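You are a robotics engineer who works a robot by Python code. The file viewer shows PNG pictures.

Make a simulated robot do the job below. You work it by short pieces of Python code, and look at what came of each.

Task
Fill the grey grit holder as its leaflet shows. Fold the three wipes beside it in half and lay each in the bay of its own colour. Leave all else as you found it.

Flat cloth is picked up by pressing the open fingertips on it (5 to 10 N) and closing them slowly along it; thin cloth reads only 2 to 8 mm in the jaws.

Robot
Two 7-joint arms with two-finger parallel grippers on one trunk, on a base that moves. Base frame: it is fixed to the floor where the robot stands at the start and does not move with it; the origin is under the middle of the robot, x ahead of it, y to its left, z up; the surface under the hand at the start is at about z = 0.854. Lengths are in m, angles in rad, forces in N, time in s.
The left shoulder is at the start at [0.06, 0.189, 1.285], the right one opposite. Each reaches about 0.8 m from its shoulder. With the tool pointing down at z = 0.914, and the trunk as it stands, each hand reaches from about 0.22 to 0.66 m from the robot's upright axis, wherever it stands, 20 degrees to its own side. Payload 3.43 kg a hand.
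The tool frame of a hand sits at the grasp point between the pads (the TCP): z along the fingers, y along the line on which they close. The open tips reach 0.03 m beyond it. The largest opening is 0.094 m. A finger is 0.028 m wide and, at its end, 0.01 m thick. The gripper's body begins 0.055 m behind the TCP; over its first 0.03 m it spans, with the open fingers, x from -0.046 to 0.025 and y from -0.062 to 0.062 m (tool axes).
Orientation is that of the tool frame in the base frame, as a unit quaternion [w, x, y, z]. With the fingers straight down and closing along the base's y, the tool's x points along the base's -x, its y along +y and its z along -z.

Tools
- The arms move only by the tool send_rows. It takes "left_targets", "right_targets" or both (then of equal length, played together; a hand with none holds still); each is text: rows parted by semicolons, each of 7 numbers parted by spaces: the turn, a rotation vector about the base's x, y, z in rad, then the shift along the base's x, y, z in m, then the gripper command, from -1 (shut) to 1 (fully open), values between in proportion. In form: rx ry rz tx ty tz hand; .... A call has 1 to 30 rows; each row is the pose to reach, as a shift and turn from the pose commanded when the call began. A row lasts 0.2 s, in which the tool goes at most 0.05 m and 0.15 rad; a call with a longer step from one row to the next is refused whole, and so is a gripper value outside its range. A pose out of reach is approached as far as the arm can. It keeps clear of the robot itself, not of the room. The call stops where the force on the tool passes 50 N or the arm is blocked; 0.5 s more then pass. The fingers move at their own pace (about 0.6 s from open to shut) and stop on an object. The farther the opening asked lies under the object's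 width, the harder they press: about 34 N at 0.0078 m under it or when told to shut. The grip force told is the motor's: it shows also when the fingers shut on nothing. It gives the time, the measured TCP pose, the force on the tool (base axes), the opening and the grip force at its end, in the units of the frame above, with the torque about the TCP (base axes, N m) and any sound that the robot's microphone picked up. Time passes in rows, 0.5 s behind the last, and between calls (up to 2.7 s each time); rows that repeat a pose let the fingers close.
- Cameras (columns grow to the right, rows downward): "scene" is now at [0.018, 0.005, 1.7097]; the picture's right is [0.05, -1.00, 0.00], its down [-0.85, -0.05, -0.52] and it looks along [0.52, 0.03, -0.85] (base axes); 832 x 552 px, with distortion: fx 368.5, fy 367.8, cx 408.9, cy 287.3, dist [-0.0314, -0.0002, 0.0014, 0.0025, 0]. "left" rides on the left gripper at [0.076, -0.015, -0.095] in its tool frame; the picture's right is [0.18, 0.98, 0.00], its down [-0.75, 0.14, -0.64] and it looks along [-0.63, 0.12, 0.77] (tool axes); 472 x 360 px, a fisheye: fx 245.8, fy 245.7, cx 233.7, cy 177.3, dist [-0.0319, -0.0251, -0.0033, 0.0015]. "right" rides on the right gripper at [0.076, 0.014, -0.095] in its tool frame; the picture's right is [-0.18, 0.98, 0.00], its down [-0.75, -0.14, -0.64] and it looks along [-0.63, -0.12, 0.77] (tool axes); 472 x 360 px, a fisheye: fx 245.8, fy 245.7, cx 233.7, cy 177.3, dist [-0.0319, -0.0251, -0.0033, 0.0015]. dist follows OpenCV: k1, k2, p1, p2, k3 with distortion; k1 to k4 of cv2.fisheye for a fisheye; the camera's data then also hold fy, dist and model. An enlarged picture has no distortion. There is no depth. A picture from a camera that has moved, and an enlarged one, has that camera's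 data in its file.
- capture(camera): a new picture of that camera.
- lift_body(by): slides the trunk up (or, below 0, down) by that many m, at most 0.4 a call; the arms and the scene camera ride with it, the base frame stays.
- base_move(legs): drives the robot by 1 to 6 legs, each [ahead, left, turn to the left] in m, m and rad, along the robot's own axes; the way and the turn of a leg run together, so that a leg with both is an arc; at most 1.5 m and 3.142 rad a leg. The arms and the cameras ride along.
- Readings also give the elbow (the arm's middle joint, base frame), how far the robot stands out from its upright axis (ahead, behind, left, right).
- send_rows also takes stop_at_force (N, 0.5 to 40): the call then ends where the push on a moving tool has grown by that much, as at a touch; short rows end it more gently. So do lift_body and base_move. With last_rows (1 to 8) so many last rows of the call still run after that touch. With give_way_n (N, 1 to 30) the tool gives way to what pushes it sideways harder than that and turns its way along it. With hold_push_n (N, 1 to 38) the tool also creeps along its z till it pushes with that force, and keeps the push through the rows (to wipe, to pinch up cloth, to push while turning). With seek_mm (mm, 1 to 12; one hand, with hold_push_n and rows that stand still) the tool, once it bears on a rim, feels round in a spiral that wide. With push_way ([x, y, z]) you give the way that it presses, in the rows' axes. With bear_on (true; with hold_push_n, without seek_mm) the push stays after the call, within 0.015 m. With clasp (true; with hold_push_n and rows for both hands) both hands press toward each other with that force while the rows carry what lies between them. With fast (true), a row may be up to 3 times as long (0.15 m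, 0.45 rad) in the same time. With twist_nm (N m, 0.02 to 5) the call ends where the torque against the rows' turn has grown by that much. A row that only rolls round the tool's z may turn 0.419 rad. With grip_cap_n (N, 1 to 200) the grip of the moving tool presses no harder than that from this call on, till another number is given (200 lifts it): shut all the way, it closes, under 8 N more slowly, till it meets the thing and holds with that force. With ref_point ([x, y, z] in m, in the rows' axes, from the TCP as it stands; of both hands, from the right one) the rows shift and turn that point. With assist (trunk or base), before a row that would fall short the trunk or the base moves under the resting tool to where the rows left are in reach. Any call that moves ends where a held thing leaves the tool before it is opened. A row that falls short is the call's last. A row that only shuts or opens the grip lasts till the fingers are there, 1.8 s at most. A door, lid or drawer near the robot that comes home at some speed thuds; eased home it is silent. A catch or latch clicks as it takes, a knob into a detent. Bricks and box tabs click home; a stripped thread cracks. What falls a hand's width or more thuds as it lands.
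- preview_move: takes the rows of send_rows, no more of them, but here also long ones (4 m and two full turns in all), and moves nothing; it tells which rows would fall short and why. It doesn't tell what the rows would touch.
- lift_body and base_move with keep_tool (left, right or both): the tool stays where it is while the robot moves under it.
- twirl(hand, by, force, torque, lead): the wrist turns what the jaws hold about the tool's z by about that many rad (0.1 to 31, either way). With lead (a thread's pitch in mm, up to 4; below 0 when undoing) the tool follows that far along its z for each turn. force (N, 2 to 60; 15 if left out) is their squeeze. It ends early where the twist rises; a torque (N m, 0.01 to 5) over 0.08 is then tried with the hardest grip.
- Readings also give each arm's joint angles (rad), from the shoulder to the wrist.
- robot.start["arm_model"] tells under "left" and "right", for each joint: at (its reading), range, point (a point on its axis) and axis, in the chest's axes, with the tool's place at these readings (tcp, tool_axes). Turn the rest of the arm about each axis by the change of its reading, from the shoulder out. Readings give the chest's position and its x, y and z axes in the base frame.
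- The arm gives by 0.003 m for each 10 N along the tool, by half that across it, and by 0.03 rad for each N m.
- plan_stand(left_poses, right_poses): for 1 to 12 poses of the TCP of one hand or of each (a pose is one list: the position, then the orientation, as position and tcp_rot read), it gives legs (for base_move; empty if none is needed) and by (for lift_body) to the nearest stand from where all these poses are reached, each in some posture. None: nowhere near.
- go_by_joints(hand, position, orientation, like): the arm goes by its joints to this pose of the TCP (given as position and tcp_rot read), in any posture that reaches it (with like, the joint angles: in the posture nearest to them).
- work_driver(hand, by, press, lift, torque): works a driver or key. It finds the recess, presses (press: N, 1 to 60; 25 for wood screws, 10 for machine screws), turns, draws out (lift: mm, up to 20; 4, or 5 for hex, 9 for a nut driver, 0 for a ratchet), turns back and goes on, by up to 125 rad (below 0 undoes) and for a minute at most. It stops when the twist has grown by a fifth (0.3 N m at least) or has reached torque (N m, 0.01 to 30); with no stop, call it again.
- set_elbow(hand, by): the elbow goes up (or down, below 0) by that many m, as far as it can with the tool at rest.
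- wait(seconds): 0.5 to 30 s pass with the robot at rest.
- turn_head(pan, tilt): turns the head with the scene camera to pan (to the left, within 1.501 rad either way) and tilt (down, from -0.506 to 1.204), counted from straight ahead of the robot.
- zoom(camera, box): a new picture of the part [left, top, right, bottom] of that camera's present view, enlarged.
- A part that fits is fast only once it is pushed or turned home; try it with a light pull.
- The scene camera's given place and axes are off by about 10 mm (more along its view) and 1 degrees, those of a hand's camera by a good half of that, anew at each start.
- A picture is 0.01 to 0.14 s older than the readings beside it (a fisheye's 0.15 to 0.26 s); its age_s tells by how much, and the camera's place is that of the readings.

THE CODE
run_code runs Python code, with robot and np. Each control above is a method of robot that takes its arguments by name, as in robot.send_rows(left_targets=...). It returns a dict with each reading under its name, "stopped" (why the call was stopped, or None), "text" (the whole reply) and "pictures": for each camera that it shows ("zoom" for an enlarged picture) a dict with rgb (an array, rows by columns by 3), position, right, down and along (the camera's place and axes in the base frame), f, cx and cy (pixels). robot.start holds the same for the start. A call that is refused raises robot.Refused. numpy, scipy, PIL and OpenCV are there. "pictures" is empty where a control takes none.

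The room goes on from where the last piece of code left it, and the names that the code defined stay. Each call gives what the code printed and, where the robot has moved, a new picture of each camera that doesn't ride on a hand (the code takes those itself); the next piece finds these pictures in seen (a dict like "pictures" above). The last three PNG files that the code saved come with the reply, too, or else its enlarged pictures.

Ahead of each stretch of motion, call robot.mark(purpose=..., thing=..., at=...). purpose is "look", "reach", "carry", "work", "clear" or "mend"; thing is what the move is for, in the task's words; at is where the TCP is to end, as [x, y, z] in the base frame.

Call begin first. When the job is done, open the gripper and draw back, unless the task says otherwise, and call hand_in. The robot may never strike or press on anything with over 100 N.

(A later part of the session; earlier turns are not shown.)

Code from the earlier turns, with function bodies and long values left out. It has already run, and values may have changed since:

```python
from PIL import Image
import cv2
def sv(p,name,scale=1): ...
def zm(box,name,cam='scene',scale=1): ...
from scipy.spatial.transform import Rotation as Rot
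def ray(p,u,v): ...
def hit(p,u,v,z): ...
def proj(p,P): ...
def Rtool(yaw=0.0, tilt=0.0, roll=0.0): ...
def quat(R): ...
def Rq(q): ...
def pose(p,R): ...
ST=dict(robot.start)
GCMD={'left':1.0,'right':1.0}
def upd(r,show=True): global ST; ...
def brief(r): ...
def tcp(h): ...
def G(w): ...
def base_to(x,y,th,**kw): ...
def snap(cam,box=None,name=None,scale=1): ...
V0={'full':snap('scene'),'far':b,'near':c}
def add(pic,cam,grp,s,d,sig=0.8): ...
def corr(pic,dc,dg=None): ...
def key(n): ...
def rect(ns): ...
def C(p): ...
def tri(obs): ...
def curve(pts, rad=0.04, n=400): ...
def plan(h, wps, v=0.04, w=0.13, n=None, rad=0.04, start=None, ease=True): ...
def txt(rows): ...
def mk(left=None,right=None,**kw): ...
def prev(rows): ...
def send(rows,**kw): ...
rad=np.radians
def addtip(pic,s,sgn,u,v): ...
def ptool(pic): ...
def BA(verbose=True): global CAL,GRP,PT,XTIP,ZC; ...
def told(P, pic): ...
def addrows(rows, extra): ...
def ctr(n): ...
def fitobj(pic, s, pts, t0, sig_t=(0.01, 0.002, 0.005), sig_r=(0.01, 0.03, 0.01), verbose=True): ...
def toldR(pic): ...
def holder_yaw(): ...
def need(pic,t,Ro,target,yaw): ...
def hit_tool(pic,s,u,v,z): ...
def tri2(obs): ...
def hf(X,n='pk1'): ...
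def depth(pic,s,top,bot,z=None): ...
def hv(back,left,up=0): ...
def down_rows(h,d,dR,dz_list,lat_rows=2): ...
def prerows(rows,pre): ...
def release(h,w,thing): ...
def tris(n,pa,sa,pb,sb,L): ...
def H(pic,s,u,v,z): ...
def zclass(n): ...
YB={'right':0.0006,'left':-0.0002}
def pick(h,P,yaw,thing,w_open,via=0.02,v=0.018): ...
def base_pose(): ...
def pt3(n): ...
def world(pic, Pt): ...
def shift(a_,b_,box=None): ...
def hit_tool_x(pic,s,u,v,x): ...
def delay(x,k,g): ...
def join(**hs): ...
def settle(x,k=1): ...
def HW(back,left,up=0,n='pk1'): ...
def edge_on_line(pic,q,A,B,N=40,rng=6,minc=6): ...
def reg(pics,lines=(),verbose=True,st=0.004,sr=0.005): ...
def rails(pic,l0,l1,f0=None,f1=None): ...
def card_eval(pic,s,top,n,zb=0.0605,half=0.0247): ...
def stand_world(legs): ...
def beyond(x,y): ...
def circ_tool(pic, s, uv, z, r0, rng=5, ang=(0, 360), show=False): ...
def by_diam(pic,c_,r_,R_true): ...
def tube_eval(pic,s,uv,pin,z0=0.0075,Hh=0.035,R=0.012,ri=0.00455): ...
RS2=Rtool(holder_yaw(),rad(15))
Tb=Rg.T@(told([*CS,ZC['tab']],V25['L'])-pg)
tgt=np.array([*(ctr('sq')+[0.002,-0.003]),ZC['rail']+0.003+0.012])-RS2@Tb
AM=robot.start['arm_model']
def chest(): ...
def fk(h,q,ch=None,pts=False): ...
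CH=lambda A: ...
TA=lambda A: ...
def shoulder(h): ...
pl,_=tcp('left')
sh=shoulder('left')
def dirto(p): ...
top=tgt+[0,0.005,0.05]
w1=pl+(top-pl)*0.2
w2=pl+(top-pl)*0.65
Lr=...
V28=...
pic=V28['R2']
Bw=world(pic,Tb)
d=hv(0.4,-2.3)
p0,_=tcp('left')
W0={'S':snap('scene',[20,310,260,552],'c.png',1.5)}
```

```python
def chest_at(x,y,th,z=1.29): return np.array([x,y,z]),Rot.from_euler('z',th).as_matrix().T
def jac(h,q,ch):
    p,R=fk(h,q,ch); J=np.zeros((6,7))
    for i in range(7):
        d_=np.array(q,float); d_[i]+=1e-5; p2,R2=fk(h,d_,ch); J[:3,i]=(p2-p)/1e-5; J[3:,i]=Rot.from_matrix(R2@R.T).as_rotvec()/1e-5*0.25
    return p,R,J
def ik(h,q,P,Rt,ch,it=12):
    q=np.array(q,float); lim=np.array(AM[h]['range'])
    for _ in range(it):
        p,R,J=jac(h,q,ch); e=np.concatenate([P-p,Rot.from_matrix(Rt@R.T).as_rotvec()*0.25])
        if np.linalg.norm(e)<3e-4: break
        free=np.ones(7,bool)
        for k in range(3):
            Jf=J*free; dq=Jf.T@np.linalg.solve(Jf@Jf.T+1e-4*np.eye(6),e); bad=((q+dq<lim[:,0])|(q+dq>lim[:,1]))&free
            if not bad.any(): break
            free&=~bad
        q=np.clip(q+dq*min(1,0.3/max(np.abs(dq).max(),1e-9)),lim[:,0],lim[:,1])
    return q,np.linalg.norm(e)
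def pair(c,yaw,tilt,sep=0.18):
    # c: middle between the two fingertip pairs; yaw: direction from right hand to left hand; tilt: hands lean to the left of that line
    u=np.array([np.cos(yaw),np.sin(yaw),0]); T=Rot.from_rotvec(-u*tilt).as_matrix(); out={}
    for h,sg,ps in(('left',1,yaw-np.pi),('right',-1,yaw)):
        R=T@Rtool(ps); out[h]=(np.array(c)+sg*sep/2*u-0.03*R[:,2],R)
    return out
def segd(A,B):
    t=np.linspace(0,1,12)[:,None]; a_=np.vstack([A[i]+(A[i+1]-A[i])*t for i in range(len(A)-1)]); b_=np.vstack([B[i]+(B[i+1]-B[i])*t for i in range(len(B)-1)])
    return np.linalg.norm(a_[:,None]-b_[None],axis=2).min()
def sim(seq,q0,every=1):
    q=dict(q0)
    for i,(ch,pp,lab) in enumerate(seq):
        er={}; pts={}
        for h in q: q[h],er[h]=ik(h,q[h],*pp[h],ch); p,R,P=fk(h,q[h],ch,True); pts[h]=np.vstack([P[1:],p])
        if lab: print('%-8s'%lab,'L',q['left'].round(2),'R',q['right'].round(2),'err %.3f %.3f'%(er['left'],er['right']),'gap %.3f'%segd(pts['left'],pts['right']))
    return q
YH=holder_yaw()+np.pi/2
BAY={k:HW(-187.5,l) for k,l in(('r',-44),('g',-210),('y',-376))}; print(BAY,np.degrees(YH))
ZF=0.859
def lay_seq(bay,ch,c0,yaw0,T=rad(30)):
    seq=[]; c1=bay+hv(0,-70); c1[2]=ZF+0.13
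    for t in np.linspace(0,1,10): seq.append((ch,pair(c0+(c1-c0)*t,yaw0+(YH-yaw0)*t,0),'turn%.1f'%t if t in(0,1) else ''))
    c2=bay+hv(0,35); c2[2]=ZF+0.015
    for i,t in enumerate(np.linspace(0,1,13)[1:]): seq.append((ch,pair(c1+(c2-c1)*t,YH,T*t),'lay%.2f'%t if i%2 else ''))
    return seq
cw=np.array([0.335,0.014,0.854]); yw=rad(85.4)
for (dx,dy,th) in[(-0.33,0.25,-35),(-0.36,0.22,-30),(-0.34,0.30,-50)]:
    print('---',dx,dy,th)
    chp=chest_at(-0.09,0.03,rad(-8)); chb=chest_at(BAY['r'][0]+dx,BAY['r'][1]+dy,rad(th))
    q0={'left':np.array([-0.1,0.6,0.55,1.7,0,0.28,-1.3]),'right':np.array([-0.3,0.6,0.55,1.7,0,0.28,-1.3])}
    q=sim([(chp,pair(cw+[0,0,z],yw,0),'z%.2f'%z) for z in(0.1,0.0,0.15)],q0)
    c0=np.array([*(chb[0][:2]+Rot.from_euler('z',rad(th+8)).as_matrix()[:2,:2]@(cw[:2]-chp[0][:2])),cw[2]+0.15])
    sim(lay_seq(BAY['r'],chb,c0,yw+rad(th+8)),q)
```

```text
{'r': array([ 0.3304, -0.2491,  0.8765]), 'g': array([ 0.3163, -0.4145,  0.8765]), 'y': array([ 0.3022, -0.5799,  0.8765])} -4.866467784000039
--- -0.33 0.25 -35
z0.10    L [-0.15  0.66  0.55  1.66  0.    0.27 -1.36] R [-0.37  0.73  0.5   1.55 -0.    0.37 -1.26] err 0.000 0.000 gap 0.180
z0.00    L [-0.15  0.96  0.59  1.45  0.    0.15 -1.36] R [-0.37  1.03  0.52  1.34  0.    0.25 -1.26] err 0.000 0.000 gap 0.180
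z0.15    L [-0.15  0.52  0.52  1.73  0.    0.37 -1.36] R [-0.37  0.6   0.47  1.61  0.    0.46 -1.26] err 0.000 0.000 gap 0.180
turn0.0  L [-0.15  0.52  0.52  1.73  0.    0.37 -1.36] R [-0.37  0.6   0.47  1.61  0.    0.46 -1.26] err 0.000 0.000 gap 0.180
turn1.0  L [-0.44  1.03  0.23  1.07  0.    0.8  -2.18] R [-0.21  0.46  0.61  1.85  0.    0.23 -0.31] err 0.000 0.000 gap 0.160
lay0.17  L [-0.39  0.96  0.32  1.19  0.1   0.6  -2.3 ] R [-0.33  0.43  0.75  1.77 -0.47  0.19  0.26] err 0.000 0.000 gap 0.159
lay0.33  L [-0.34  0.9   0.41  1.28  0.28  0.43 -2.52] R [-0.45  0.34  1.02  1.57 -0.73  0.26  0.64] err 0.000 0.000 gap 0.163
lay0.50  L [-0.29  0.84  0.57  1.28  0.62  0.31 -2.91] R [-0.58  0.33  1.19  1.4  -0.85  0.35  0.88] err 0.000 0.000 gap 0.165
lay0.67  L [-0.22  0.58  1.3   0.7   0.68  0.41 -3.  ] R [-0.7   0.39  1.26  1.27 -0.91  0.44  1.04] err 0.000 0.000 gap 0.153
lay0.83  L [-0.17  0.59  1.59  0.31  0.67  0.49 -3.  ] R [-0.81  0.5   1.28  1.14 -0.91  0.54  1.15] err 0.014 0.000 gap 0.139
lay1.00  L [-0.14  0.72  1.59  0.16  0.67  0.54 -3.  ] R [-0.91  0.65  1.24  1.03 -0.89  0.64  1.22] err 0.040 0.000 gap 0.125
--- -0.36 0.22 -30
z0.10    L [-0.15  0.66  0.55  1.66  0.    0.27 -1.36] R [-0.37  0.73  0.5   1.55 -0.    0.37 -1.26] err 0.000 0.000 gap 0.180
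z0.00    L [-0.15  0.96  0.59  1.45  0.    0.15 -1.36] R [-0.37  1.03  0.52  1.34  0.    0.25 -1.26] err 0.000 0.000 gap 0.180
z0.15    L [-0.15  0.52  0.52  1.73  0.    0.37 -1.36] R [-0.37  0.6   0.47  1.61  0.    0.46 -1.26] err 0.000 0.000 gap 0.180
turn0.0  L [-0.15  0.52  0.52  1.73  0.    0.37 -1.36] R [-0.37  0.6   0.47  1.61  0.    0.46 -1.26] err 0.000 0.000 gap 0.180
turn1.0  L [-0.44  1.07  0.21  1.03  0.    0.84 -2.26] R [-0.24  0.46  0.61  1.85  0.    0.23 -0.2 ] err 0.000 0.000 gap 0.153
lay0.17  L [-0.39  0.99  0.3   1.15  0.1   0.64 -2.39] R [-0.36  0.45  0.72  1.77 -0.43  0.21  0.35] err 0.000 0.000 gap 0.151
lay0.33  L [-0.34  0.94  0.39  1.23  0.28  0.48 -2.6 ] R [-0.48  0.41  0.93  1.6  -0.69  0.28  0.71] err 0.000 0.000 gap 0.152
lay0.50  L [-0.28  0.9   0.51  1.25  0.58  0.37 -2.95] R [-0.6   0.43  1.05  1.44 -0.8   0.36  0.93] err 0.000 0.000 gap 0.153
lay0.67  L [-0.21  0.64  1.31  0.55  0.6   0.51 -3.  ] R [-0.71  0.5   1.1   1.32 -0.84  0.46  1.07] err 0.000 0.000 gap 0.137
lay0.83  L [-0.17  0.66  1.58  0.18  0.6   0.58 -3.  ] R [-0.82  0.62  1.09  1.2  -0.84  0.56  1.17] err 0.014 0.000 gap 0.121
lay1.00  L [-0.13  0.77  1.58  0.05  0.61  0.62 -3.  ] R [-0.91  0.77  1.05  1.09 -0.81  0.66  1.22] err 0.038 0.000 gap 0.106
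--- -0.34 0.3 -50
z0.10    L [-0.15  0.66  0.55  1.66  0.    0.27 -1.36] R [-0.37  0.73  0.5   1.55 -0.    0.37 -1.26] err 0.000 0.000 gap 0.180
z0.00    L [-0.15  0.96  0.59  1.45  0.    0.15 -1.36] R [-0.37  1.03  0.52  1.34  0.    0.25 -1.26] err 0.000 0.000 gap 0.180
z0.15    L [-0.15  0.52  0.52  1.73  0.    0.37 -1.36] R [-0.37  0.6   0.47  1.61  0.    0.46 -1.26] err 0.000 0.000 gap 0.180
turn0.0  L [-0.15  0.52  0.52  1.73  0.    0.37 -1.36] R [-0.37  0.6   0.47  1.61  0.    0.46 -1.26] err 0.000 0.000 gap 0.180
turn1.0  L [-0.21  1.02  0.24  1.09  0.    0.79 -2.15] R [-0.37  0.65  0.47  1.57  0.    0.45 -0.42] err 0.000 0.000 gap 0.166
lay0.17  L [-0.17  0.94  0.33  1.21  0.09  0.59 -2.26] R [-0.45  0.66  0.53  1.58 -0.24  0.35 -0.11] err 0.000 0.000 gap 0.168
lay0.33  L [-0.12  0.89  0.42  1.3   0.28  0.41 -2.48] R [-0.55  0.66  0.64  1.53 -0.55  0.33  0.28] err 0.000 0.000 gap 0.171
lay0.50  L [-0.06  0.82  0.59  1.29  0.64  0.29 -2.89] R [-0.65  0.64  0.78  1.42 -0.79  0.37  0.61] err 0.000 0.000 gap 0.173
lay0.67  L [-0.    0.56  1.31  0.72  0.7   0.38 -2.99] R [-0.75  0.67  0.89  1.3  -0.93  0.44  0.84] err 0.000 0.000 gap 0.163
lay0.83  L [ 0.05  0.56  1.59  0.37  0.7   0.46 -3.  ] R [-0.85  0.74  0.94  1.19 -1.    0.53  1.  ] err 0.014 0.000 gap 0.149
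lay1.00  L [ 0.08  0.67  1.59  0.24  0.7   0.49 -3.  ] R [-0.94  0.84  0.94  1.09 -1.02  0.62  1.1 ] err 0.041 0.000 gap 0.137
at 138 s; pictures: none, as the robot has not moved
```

```python
def pair(c,yaw,tilt,sep=0.195):
    u=np.array([np.cos(yaw),np.sin(yaw),0]); T=Rot.from_rotvec(-u*tilt).as_matrix(); out={}
    for h,sg in(('left',1),('right',-1)):
        R=T@Rtool(yaw); out[h]=(np.array(c)+sg*sep/2*u-0.03*R[:,2],R)
    return out
for (dx,dy,th) in[(-0.33,0.25,-35),(-0.33,0.28,-45),(-0.31,0.32,-55)]:
    print('---',dx,dy,th)
    chp=chest_at(-0.09,0.05,rad(-12)); chb=chest_at(BAY['r'][0]+dx,BAY['r'][1]+dy,rad(th))
    q0={'left':np.array([-0.1,0.6,0.55,1.7,0,0.28,1.7]),'right':np.array([-0.3,0.6,0.55,1.7,0,0.28,-1.3])}
    q=sim([(chp,pair(cw+[0,0,z],yw,0),'z%.2f'%z) for z in(0.1,0.0,0.15)],q0)
    c0=np.array([*(chb[0][:2]+Rot.from_euler('z',rad(th+12)).as_matrix()[:2,:2]@(cw[:2]-chp[0][:2])),cw[2]+0.15])
    sim(lay_seq(BAY['r'],chb,c0,yw+rad(th+12)),q)
```

```text
--- -0.33 0.25 -35
z0.10    L [-0.11  0.64  0.57  1.69  0.    0.25  1.81] R [-0.37  0.75  0.48  1.52 -0.    0.39 -1.33] err 0.000 0.000 gap 0.195
z0.00    L [-0.11  0.94  0.61  1.47  0.01  0.12  1.8 ] R [-0.37  1.04  0.5   1.32  0.    0.28 -1.33] err 0.000 0.000 gap 0.195
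z0.15    L [-0.11  0.5   0.54  1.76  0.    0.35  1.81] R [-0.37  0.62  0.46  1.58  0.    0.48 -1.33] err 0.000 0.000 gap 0.195
turn0.0  L [-0.11  0.5   0.54  1.76  0.    0.35  1.81] R [-0.37  0.62  0.46  1.58  0.    0.48 -1.33] err 0.000 0.000 gap 0.195
turn1.0  L [-0.43  1.05  0.22  1.05  0.    0.82  0.95] R [-0.21  0.44  0.62  1.87  0.    0.21 -0.32] err 0.000 0.000 gap 0.171
lay0.17  L [-0.38  0.97  0.31  1.17  0.09  0.62  0.83] R [-0.33  0.4   0.79  1.78 -0.49  0.18  0.29] err 0.000 0.000 gap 0.170
lay0.33  L [-0.33  0.92  0.4   1.26  0.27  0.44  0.62] R [-0.45  0.3   1.08  1.56 -0.74  0.26  0.65] err 0.000 0.000 gap 0.173
lay0.50  L [-0.27  0.86  0.55  1.27  0.6   0.32  0.24] R [-0.58  0.28  1.25  1.39 -0.86  0.35  0.88] err 0.000 0.000 gap 0.175
lay0.67  L [-0.21  0.77  0.82  1.14  0.99  0.31 -0.2 ] R [-0.7   0.35  1.32  1.25 -0.91  0.44  1.04] err 0.000 0.000 gap 0.173
lay0.83  L [-0.14  0.7   1.11  0.94  1.25  0.36 -0.52] R [-0.82  0.46  1.34  1.12 -0.91  0.54  1.15] err 0.000 0.000 gap 0.167
lay1.00  L [-0.06  0.69  1.31  0.76  1.42  0.43 -0.75] R [-0.92  0.61  1.3   1.   -0.88  0.64  1.22] err 0.000 0.000 gap 0.162
--- -0.33 0.28 -45
z0.10    L [-0.11  0.64  0.57  1.69  0.    0.25  1.81] R [-0.37  0.75  0.48  1.52 -0.    0.39 -1.33] err 0.000 0.000 gap 0.195
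z0.00    L [-0.11  0.94  0.61  1.47  0.01  0.12  1.8 ] R [-0.37  1.04  0.5   1.32  0.    0.28 -1.33] err 0.000 0.000 gap 0.195
z0.15    L [-0.11  0.5   0.54  1.76  0.    0.35  1.81] R [-0.37  0.62  0.46  1.58  0.    0.48 -1.33] err 0.000 0.000 gap 0.195
turn0.0  L [-0.11  0.5   0.54  1.76  0.    0.35  1.81] R [-0.37  0.62  0.46  1.58  0.    0.48 -1.33] err 0.000 0.000 gap 0.195
turn1.0  L [-0.28  1.02  0.24  1.09  0.    0.79  0.98] R [-0.31  0.55  0.55  1.72  0.    0.33 -0.4 ] err 0.000 0.000 gap 0.179
lay0.17  L [-0.24  0.94  0.33  1.22  0.09  0.58  0.86] R [-0.41  0.55  0.62  1.7  -0.34  0.26  0.03] err 0.000 0.000 gap 0.180
lay0.33  L [-0.19  0.89  0.43  1.3   0.28  0.41  0.64] R [-0.51  0.5   0.82  1.57 -0.68  0.27  0.47] err 0.000 0.000 gap 0.181
lay0.50  L [-0.14  0.82  0.59  1.29  0.64  0.29  0.23] R [-0.63  0.47  1.01  1.42 -0.87  0.34  0.76] err 0.000 0.000 gap 0.183
lay0.67  L [-0.07  0.71  0.92  1.12  1.04  0.29 -0.21] R [-0.74  0.51  1.11  1.28 -0.96  0.43  0.95] err 0.000 0.000 gap 0.180
lay0.83  L [-0.    0.63  1.22  0.9   1.28  0.34 -0.51] R [-0.85  0.59  1.15  1.16 -1.    0.52  1.09] err 0.000 0.000 gap 0.173
lay1.00  L [ 0.08  0.62  1.43  0.71  1.44  0.42 -0.74] R [-0.95  0.72  1.14  1.05 -0.99  0.62  1.17] err 0.000 0.000 gap 0.166
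--- -0.31 0.32 -55
z0.10    L [-0.11  0.64  0.57  1.69  0.    0.25  1.81] R [-0.37  0.75  0.48  1.52 -0.    0.39 -1.33] err 0.000 0.000 gap 0.195
z0.00    L [-0.11  0.94  0.61  1.47  0.01  0.12  1.8 ] R [-0.37  1.04  0.5   1.32  0.    0.28 -1.33] err 0.000 0.000 gap 0.195
z0.15    L [-0.11  0.5   0.54  1.76  0.    0.35  1.81] R [-0.37  0.62  0.46  1.58  0.    0.48 -1.33] err 0.000 0.000 gap 0.195
turn0.0  L [-0.11  0.5   0.54  1.76  0.    0.35  1.81] R [-0.37  0.62  0.46  1.58  0.    0.48 -1.33] err 0.000 0.000 gap 0.195
turn1.0  L [-0.17  0.99  0.26  1.13  0.    0.76  1.05] R [-0.36  0.64  0.48  1.58  0.    0.43 -0.52] err 0.000 0.000 gap 0.183
lay0.17  L [-0.13  0.91  0.35  1.26  0.09  0.55  0.94] R [-0.45  0.64  0.54  1.61 -0.25  0.33 -0.19] err 0.000 0.000 gap 0.185
lay0.33  L [-0.09  0.85  0.45  1.34  0.28  0.37  0.71] R [-0.54  0.61  0.69  1.54 -0.6   0.29  0.24] err 0.000 0.000 gap 0.187
lay0.50  L [-0.04  0.77  0.66  1.31  0.69  0.25  0.26] R [-0.64  0.57  0.89  1.4  -0.86  0.34  0.59] err 0.000 0.000 gap 0.189
lay0.67  L [ 0.02  0.62  1.05  1.08  1.08  0.26 -0.18] R [-0.74  0.57  1.04  1.26 -1.01  0.41  0.83] err 0.000 0.000 gap 0.189
lay0.83  L [ 0.09  0.53  1.39  0.82  1.31  0.32 -0.46] R [-0.85  0.62  1.12  1.14 -1.09  0.5   1.  ] err 0.000 0.000 gap 0.182
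lay1.00  L [ 0.17  0.52  1.62  0.59  1.47  0.39 -0.68] R [-0.95  0.72  1.14  1.03 -1.11  0.59  1.12] err 0.000 0.000 gap 0.173
at 138 s; pictures: none, as the robot has not moved
```

```python
r_=robot.plan_stand(right_poses=[pose([0.10,-0.1,0.9],Rtool(0))],left_poses=[pose([0.10,0.2,0.9],Rtool(0))]); print(r_['legs'] and stand_world(r_['legs']))
def bp():
    c_,A=chest(); return c_[0],c_[1],np.arctan2(A[0,1],A[0,0])
def xfer(pp,frm,to):
    # poses given for stand frm -> the same poses relative to the robot at stand to
    Rz=Rot.from_euler('z',to[2]-frm[2]).as_matrix()
    return {h:(np.array([to[0],to[1],0])+Rz@(p-np.array([frm[0],frm[1],0])),Rz@R) for h,(p,R) in pp.items()}
PS=(-0.08,0.05,rad(-12))
pp=xfer(pair(cw+[0,0,0.15],yw,0),PS,bp()); print(pp['left'][0],pp['right'][0])
pl,Rl=tcp('left'); pr,Rr_=tcp('right'); yl=np.arctan2(-pp['left'][1][0,1],pp['left'][1][1,1]); print(np.degrees(yl))
GCMD['left']=G(0.048)
mid=(pl+[0,0.01,0.1]+pp['left'][0])/2
Lr=delay(plan('left',[(pl-0.05*Rl[:,2],None,None),(pl+[0.02,0.05,0.10],Rtool(rad(-75)),None),(mid,Rtool(rad(-5)),G(0.06)),(pp['left'][0],pp['left'][1],None)],v=0.045,w=0.145,rad=0.04),1,G(0.048))
Rr=delay(plan('right',[([0.33,-0.80,1.04],Rtool(rad(-15)),G(0.06)),(pp['right'][0],pp['right'][1],None)],n=len(Lr)-2,v=0.045,w=0.145,rad=0.12),2,GCMD['right'])
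rows=join(left=Lr,right=Rr); print([np.abs(np.diff(x[:,:3],axis=0)).max() for x in rows.values()])
prev(rows)
```

```text
(np.float64(0.09030287787032652), np.float64(-0.3762036624443749), -0.16699999999999998)
[ 0.5501 -0.3435  1.034 ] [ 0.4931 -0.53    1.034 ]
73.00069774293813
[np.float64(0.1393712764299861), np.float64(0.13071027654303946)]
rows 25 every row is in reach
at 138 s; pictures: scene
```

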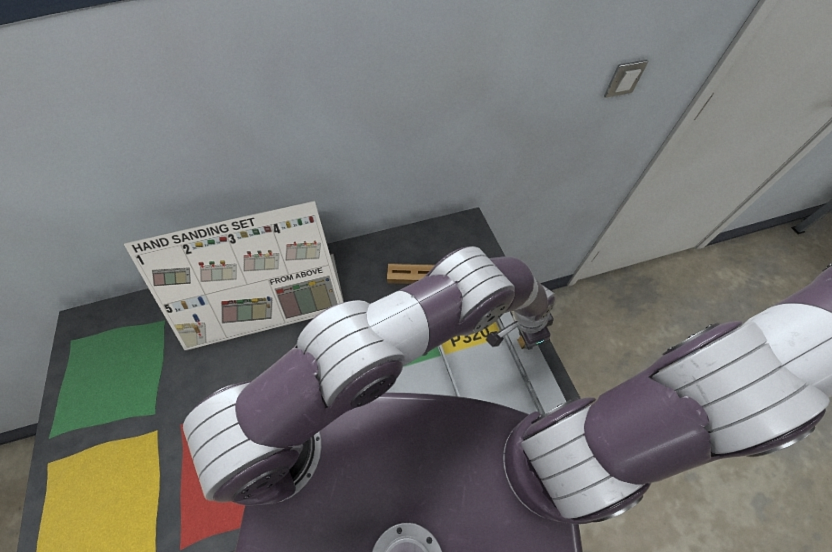

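```python
robot.mark(purpose='clear',thing='square stick',at=[float(x) for x in pp['left'][0]])
r=send(rows); print(ST['left_joint angles'],ST['right_joint angles'])
W0['H']=snap('scene',[480,270,570,370],'b.png',1)
if r['stopped'] is None:
    robot.mark(purpose='reach',thing='red wipe',at=[0.342,0.11,1.034])
    r=base_to(*PS)
    W1={'full':snap('scene'),'L':snap('left',None,'a.png',1.5),'R':snap('right',None,'c.png',1.5)}
```

```text
t=143.8 stopped=None
 left p=[ 0.5506 -0.3429  1.0347] yaw=73.2 z=[ 0.001  0.006 -1.   ] F=[ 0.  -0.2 -0.1] M=[0.03 0.   0.  ] w=0.0612 gf=0.0
 right p=[ 0.4929 -0.5299  1.0345] yaw=73.0 z=[-0.005  0.006 -1.   ] F=[0.2 0.  0.2] M=[-0.01  0.02  0.  ] w=0.0585 gf=0.1
  left joints allow a turn about the tool's z of: [4.887, -1.047]
  right joints allow a turn about the tool's z of: [4.189, -1.571]
[-0.131, 0.503, 0.487, 1.845, -0.017, 0.307, 1.852] [-0.363, 0.627, 0.4, 1.684, 0.012, 0.433, -1.347]
t=146.2 stopped=None
 left p=[0.3393 0.1058 1.0348] yaw=85.4 z=[ 0.001  0.001 -1.   ] F=[-0.2  0.3  0.2] M=[-0.03 -0.02 -0.02] w=0.0612 gf=0.0
 right p=[ 0.3221 -0.0886  1.0354] yaw=85.1 z=[ 0.001 -0.004 -1.   ] F=[-0.2  0.1  0. ] M=[-0.01 -0.03  0.  ] w=0.0585 gf=0.1
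base [-0.0855, 0.0461, -0.214] chest [-0.0837, 0.0508, 1.2904]
at 146 s; pictures: scene, b.png, a.png, c.png
```

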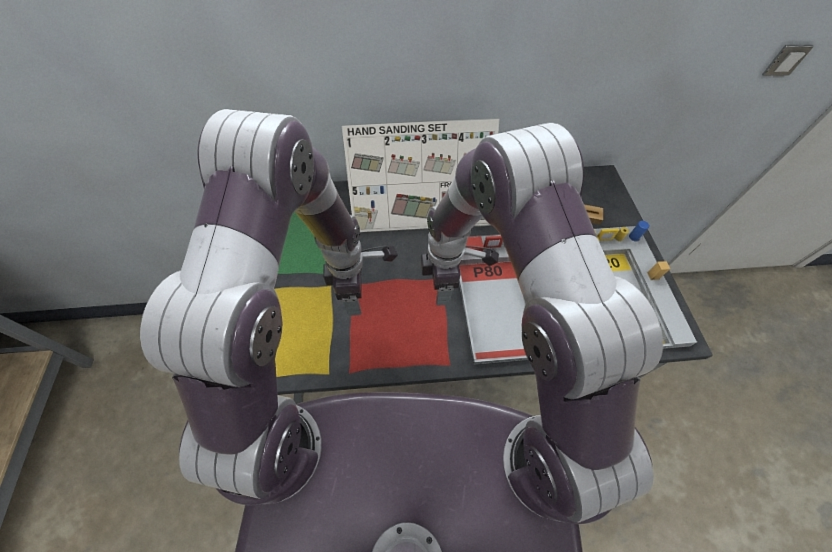

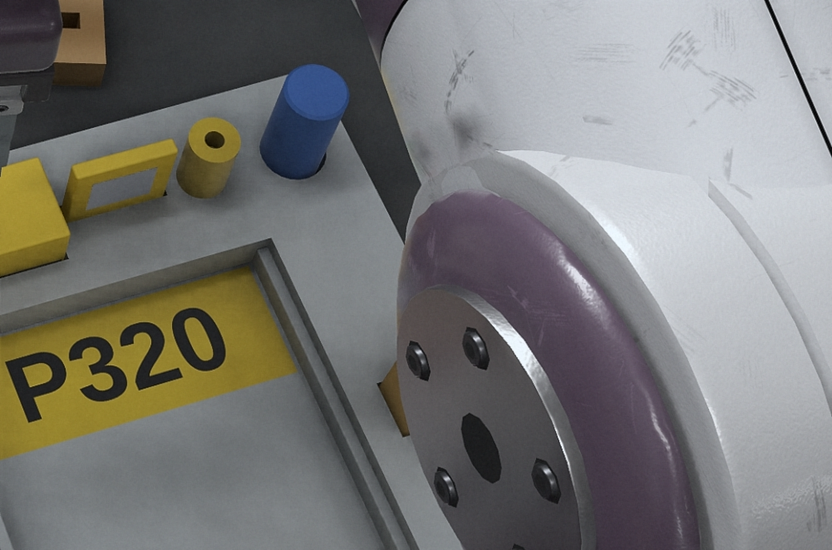

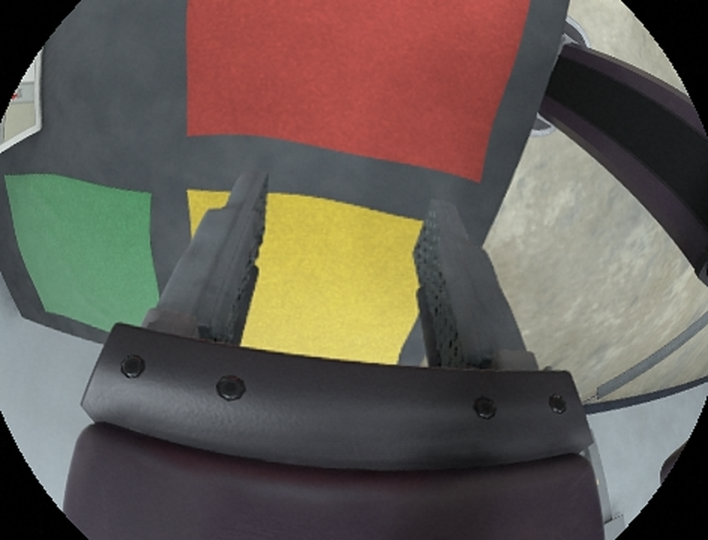

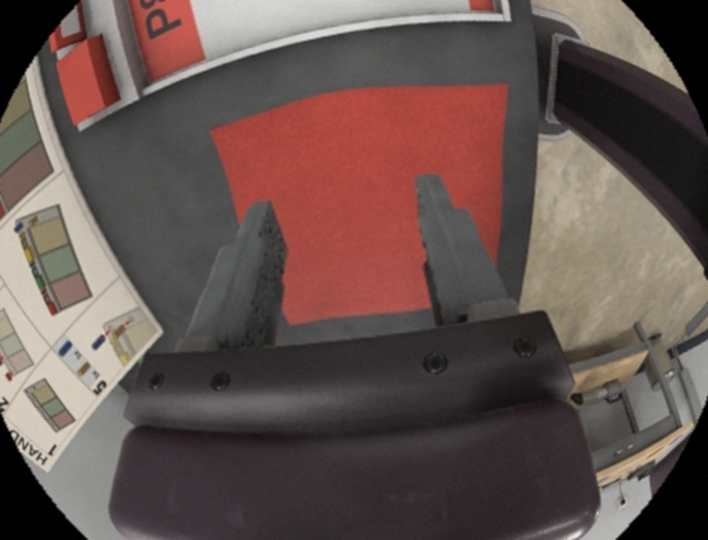

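```python
W1['Z']=snap('scene',[320,260,500,380],'a.png',1.5)
def mask(pic,col):
    hsv=cv2.cvtColor(np.asarray(pic['rgb']).astype(np.uint8),cv2.COLOR_RGB2HSV); h_,s_,v_=[hsv[...,i].astype(int) for i in range(3)]
    if col=='r': m=((h_<10)|(h_>170))&(s_>90)&(v_>50)
    if col=='g': m=(h_>50)&(h_<85)&(s_>70)&(v_>35)
    if col=='y': m=(h_>18)&(h_<35)&(s_>120)&(v_>70)
    return m
def topview(pics,c,z=0.854,size=0.4,n=800,yaw=None,name=None,marks=()):
    # rectified view: picture's up = direction yaw, picture's left = 90 deg left of it
    yaw=YH if yaw is None else yaw; f=np.array([np.cos(yaw),np.sin(yaw),0]); l=np.array([-np.sin(yaw),np.cos(yaw),0])
    g=(0.5-(np.arange(n)+.5)/n)*size; P=np.array([c[0],c[1],z])+g[:,None,None]*f+g[None,:,None]*l
    uv=proj(C(pics),P.reshape(-1,3)).reshape(n,n,2).astype(np.float32)
    im=cv2.remap(np.asarray(pics['rgb']).astype(np.uint8),uv[...,0],uv[...,1],cv2.INTER_LINEAR)
    if name:
        o=im.copy()
        for k in np.arange(-0.2,0.201,0.05):
            i=int((0.5-k/size)*n)
            if 0<=i<n: o[i,::4]=255; o[::4,i]=255
        Image.fromarray(o).save(name)
    return im,g
im,g=topview(W1['Z'],cw,yaw=yw-np.pi/2,name='b.png')
im0,_=topview(V0['tab'],cw,yaw=yw-np.pi/2,name='c.png')
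for I in(im,im0):
    m=mask({'rgb':I},'r'); n_,lab=cv2.connectedComponents(m.astype(np.uint8)); m=lab==lab[400,400]
    for l_ in(0.115,0.08,0.04,0,-0.04,-0.08,-0.115):
        j=int((0.5-l_/0.4)*800); ii=np.where(m[:,j])[0]
        if len(ii): print('left %.3f back %.4f front %.4f mid %.4f len %.4f'%(l_,g[ii[0]],g[ii[-1]],(g[ii[0]]+g[ii[-1]])/2,g[ii[0]]-g[ii[-1]]))
    for b_ in(0.1,0.05,0,-0.05,-0.1):
        i=int((0.5-b_/0.4)*800); jj=np.where(m[i])[0]
        if len(jj): print('back %.3f left %.4f right %.4f'%(b_,g[jj[0]],g[jj[-1]]))
```

```text
left 0.115 back 0.0282 front -0.1263 mid -0.0490 len 0.1545
left 0.080 back 0.1238 front -0.1212 mid 0.0013 len 0.2450
left 0.040 back 0.1278 front -0.1217 mid 0.0030 len 0.2495
left 0.000 back 0.1303 front -0.1232 mid 0.0035 len 0.2535
left -0.040 back 0.1258 front -0.1217 mid 0.0020 len 0.2475
left -0.080 back 0.1212 front -0.1243 mid -0.0015 len 0.2455
left -0.115 back 0.0383 front -0.1293 mid -0.0455 len 0.1675
back 0.100 left 0.0948 right -0.1063
back 0.050 left 0.0983 right -0.1058
back 0.000 left 0.1253 right -0.1278
back -0.050 left 0.1268 right -0.1223
back -0.100 left 0.1273 right -0.1188
left 0.115 back 0.1248 front -0.1163 mid 0.0042 len 0.2410
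left 0.080 back 0.1253 front -0.1108 mid 0.0072 len 0.2360
left 0.040 back 0.1293 front -0.1053 mid 0.0120 len 0.2345
left 0.000 back 0.1318 front -0.1007 mid 0.0155 len 0.2325
left -0.040 back 0.1278 front -0.0978 mid 0.0150 len 0.2255
left -0.080 back 0.1228 front -0.0958 mid 0.0135 len 0.2185
left -0.115 back 0.1238 front -0.0947 mid 0.0145 len 0.2185
back 0.100 left 0.1232 right -0.1232
back 0.050 left 0.1218 right -0.1268
back 0.000 left 0.1258 right -0.1278
back -0.050 left 0.1268 right -0.1223
back -0.100 left 0.1278 right -0.0118
at 146 s; pictures: a.png, b.png, c.png
```

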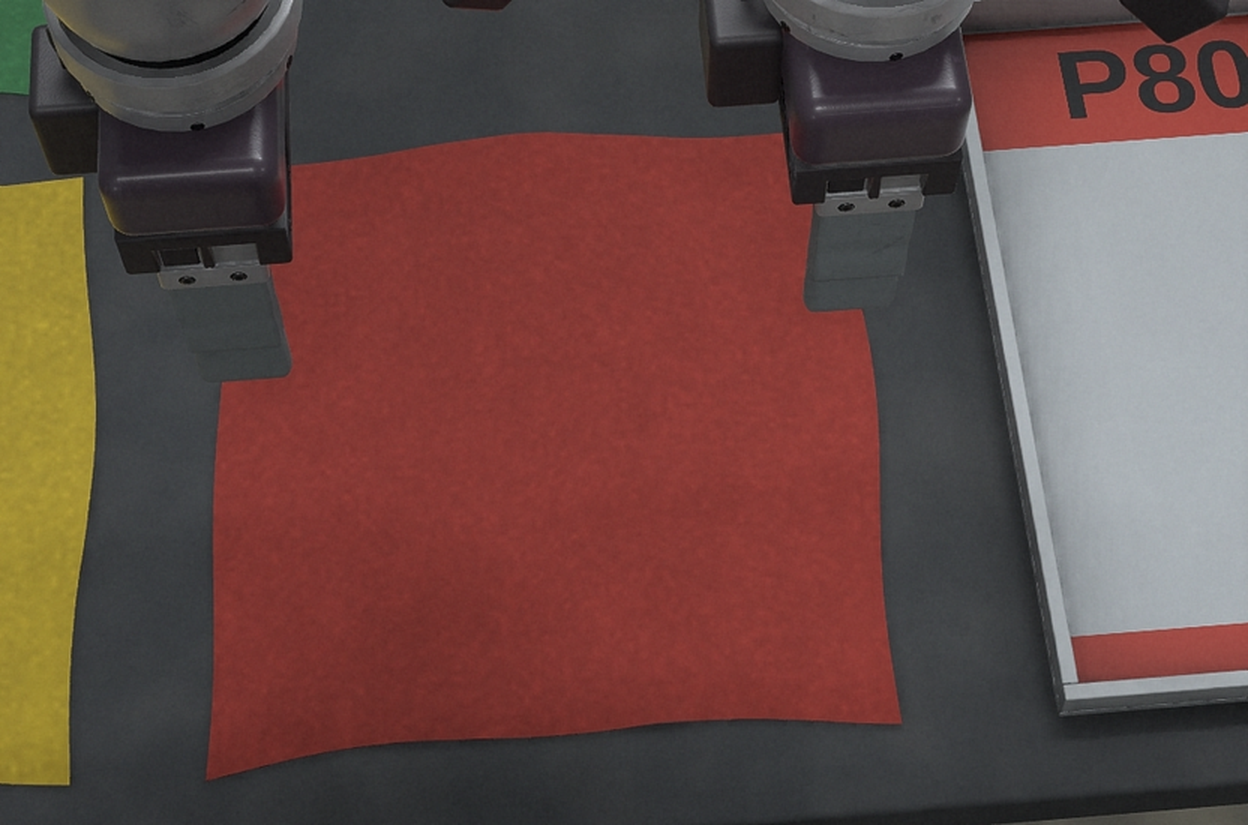

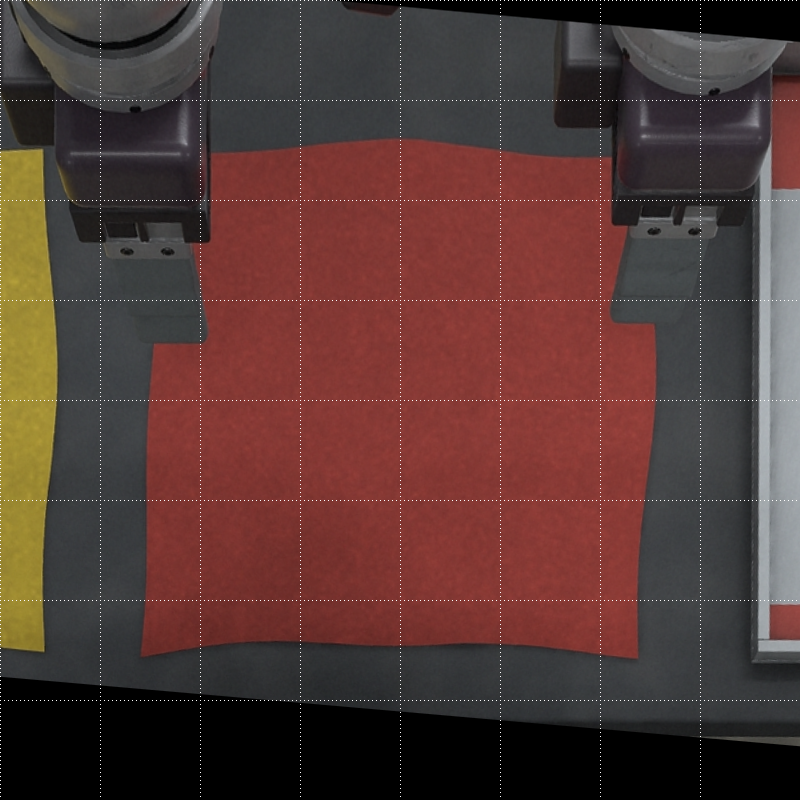

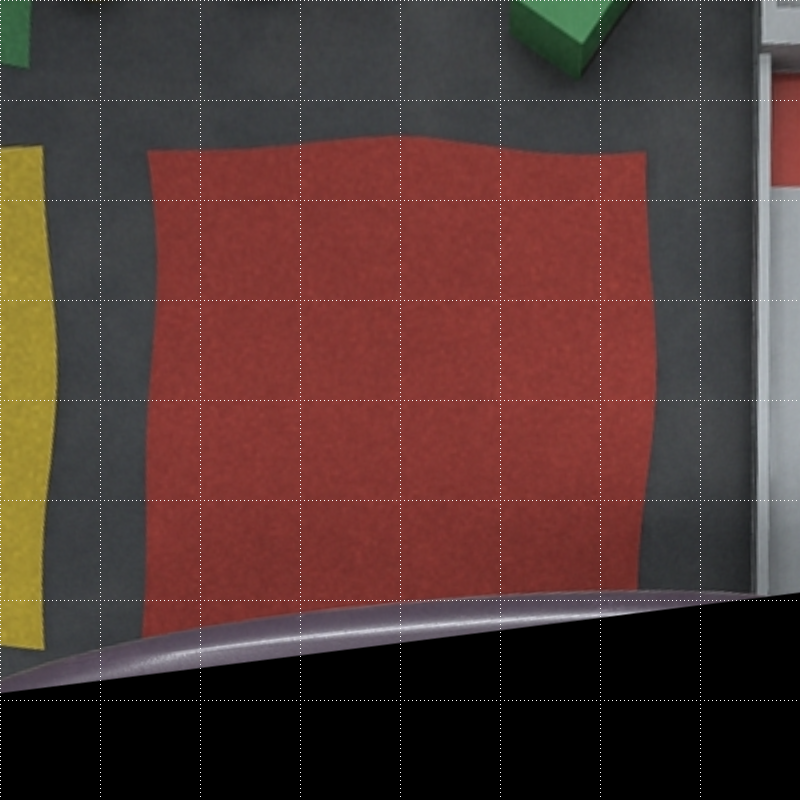

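```python
OFF={'right':np.array([-0.003,0.0,-0.001]),'left':np.array([0.002,-0.001,0.002])}
def offs(pp): return {h:(p+OFF[h],R) for h,(p,R) in pp.items()}
cw=np.array([0.335,0.015,0.854])
pp=offs(pair(cw+[0,0,0.010],yw,0))
rows=mk(**{h:[(p+[0,0,0.04],R,G(0.064)),(p,None,None)] for h,(p,R) in pp.items()},v=0.028,rad=0.03)
rows={h:settle(x) for h,x in rows.items()}
robot.mark(purpose='reach',thing='red wipe',at=[float(x) for x in pp['right'][0]])
if prev(rows):
    r=send(rows); print(ST['left_joint angles'],ST['right_joint angles'])
    W2={'L':snap('left',None,'a.png',1.5),'R':snap('right',None,'b.png',1.5),'Z':snap('scene',[320,260,500,380],'c.png',1.5)}
```

```text
rows 8 every row is in reach
t=148.5 stopped=None
 left p=[0.3467 0.1087 0.8953] yaw=85.4 z=[-0.001  0.004 -1.   ] F=[ 0.1  0.1 -0.2] M=[-0.01  0.01  0.  ] w=0.0642 gf=0.0
 right p=[ 0.3257 -0.0842  0.8925] yaw=85.5 z=[-0.001  0.004 -1.   ] F=[0.1 0.  0.3] M=[0. 0. 0.] w=0.0627 gf=0.0
  left joints allow a turn about the tool's z of: [5.934, -1.047]
  right joints allow a turn about the tool's z of: [4.363, -1.571]
[-0.112, 0.909, 0.576, 1.557, -0.049, 0.099, 1.862] [-0.38, 1.018, 0.468, 1.421, 0.017, 0.236, -1.344]
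at 149 s; pictures: scene, a.png, b.png, c.png
```

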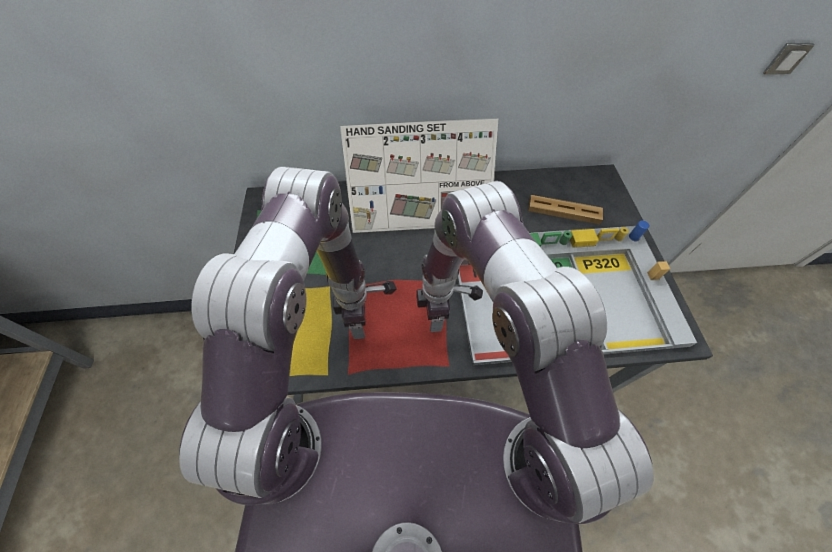

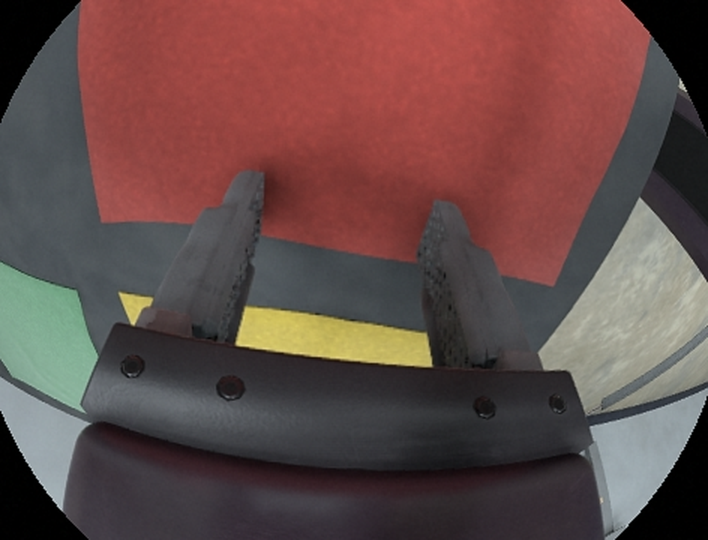

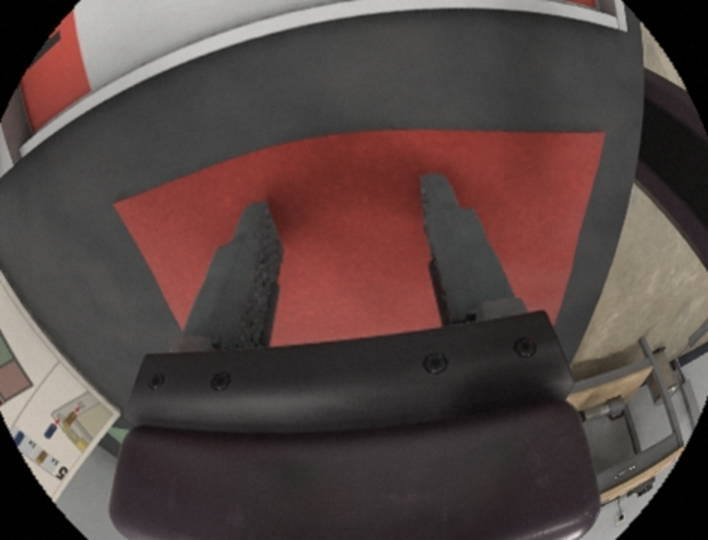

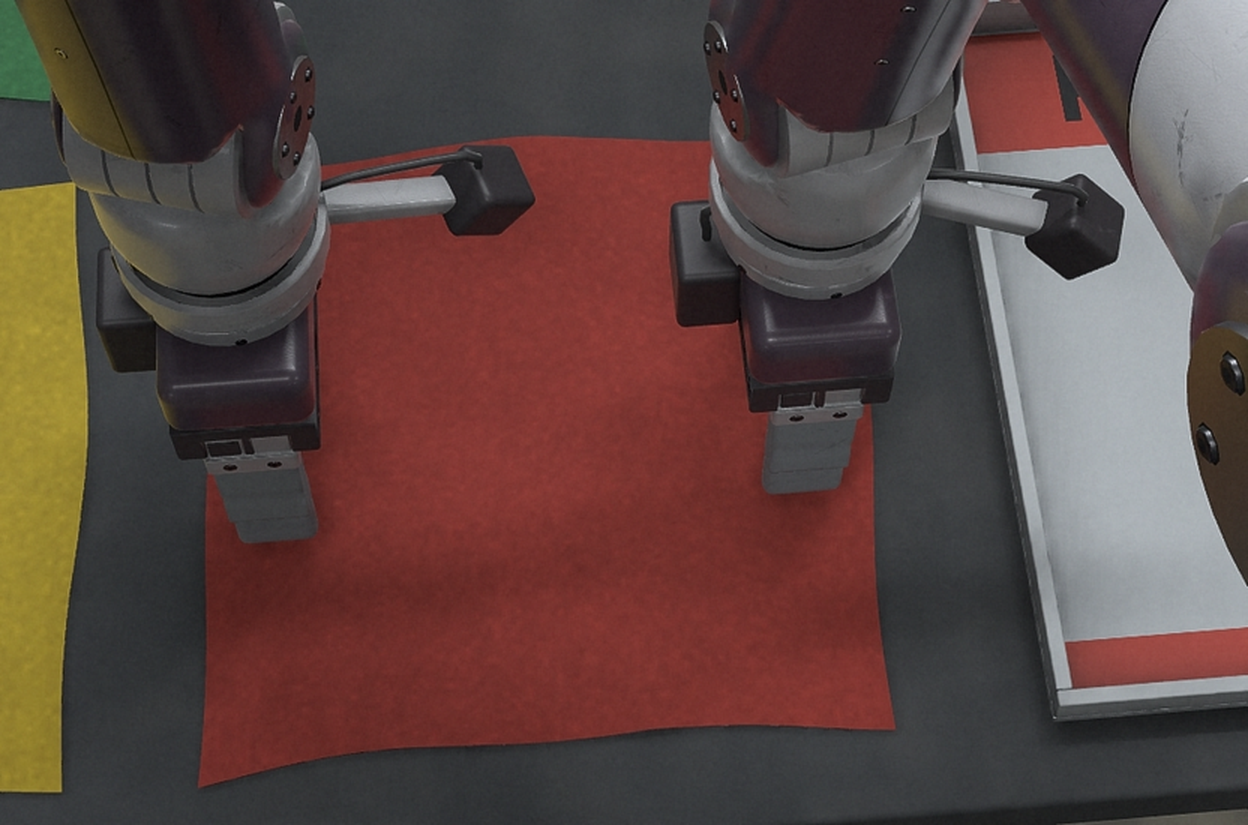

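```python
def edge_center(pic,s,a_,b_,L=0.2505):
    p_,R_=ptool(pic); z=p_[2]-0.854; A=hit_tool(pic,s,*a_,z); B=hit_tool(pic,s,*b_,z)
    print(pic['cam'],'corners',(A*1000).round(1),(B*1000).round(1),'len %.4f'%np.linalg.norm(A-B),'mid y %.1f'%((A[1]+B[1])*500-YB[pic['cam']]*1000))
    return (A+B)/2
edge_center(W2['L'],1.5,(101,222),(556,286)); edge_center(W2['R'],1.5,(114,204),(605,132))
```

```text
left corners [ -30.  -128.3   41.3] [-29.8 124.1  41.3] len 0.2523 mid y -1.9
right corners [  28.8 -120.4   38.5] [ 24.7 128.3  38.5] len 0.2488 mid y 3.4
at 149 s; pictures: none, as the robot has not moved
```

```python
robot.mark(purpose='work',thing='red wipe',at=[0.323,-0.084,0.884])
r=send({'left':np.array([[0,0,0,0.0013,0,-0.003,GCMD['left']],[0,0,0,0.0013,0,-0.005,GCMD['left']]]),'right':np.array([[0,0,0,-0.0037,0.0003,-0.003,GCMD['right']],[0,0,0,-0.0037,0.0003,-0.005,GCMD['right']]])})
def pinch(w0=0.064,n=10,F=7):
    gs=[G(w0)]*2+[G(w0*(1-(i+1)/n)) for i in range(n)]+[-1]
    x=np.array([[0,0,0,0,0,0,g_] for g_ in gs])
    return send({'left':x,'right':x.copy()},hold_push_n=F)
r=pinch()
W3={'L':snap('left',None,'a.png',1.5),'R':snap('right',None,'b.png',1.5),'Z':snap('scene',[320,260,500,380],'c.png',1.5)}
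```

```text
t=149.9 stopped=None
 left p=[0.347  0.1098 0.8907] yaw=85.4 z=[-0.001  0.004 -1.   ] F=[-0.2 -0.1 -0.1] M=[ 0.01 -0.03  0.  ] w=0.0642 gf=0.1
 right p=[ 0.322  -0.0832  0.8871] yaw=85.5 z=[-0.001  0.004 -1.   ] F=[0.1 0.  0.4] M=[ 0.   -0.01  0.  ] w=0.0627 gf=0.1
  left joints allow a turn about the tool's z of: [6.283, -1.222]
  right joints allow a turn about the tool's z of: [4.363, -1.571]
t=154.7 stopped=None
 left p=[0.3472 0.109  0.8824] yaw=85.5 z=[ 0.001  0.001 -1.   ] F=[-1.3 -0.9  7.1] M=[ 0.04 -0.06  0.02] w=0.0023 gf=29.5
 right p=[ 0.3225 -0.0829  0.8803] yaw=85.5 z=[-0.001  0.001 -1.   ] F=[-1.1  2.3  6.8] M=[0.01 0.02 0.01] w=0.0027 gf=34.0
  left_mean force: [0.78, -0.5, 5.12]
  right_mean force: [-0.53, 0.23, 5.66]
  left joints allow a turn about the tool's z of: [6.283, -1.222]
  right joints allow a turn about the tool's z of: [4.363, -1.571]
at 155 s; pictures: scene, a.png, b.png, c.png
```

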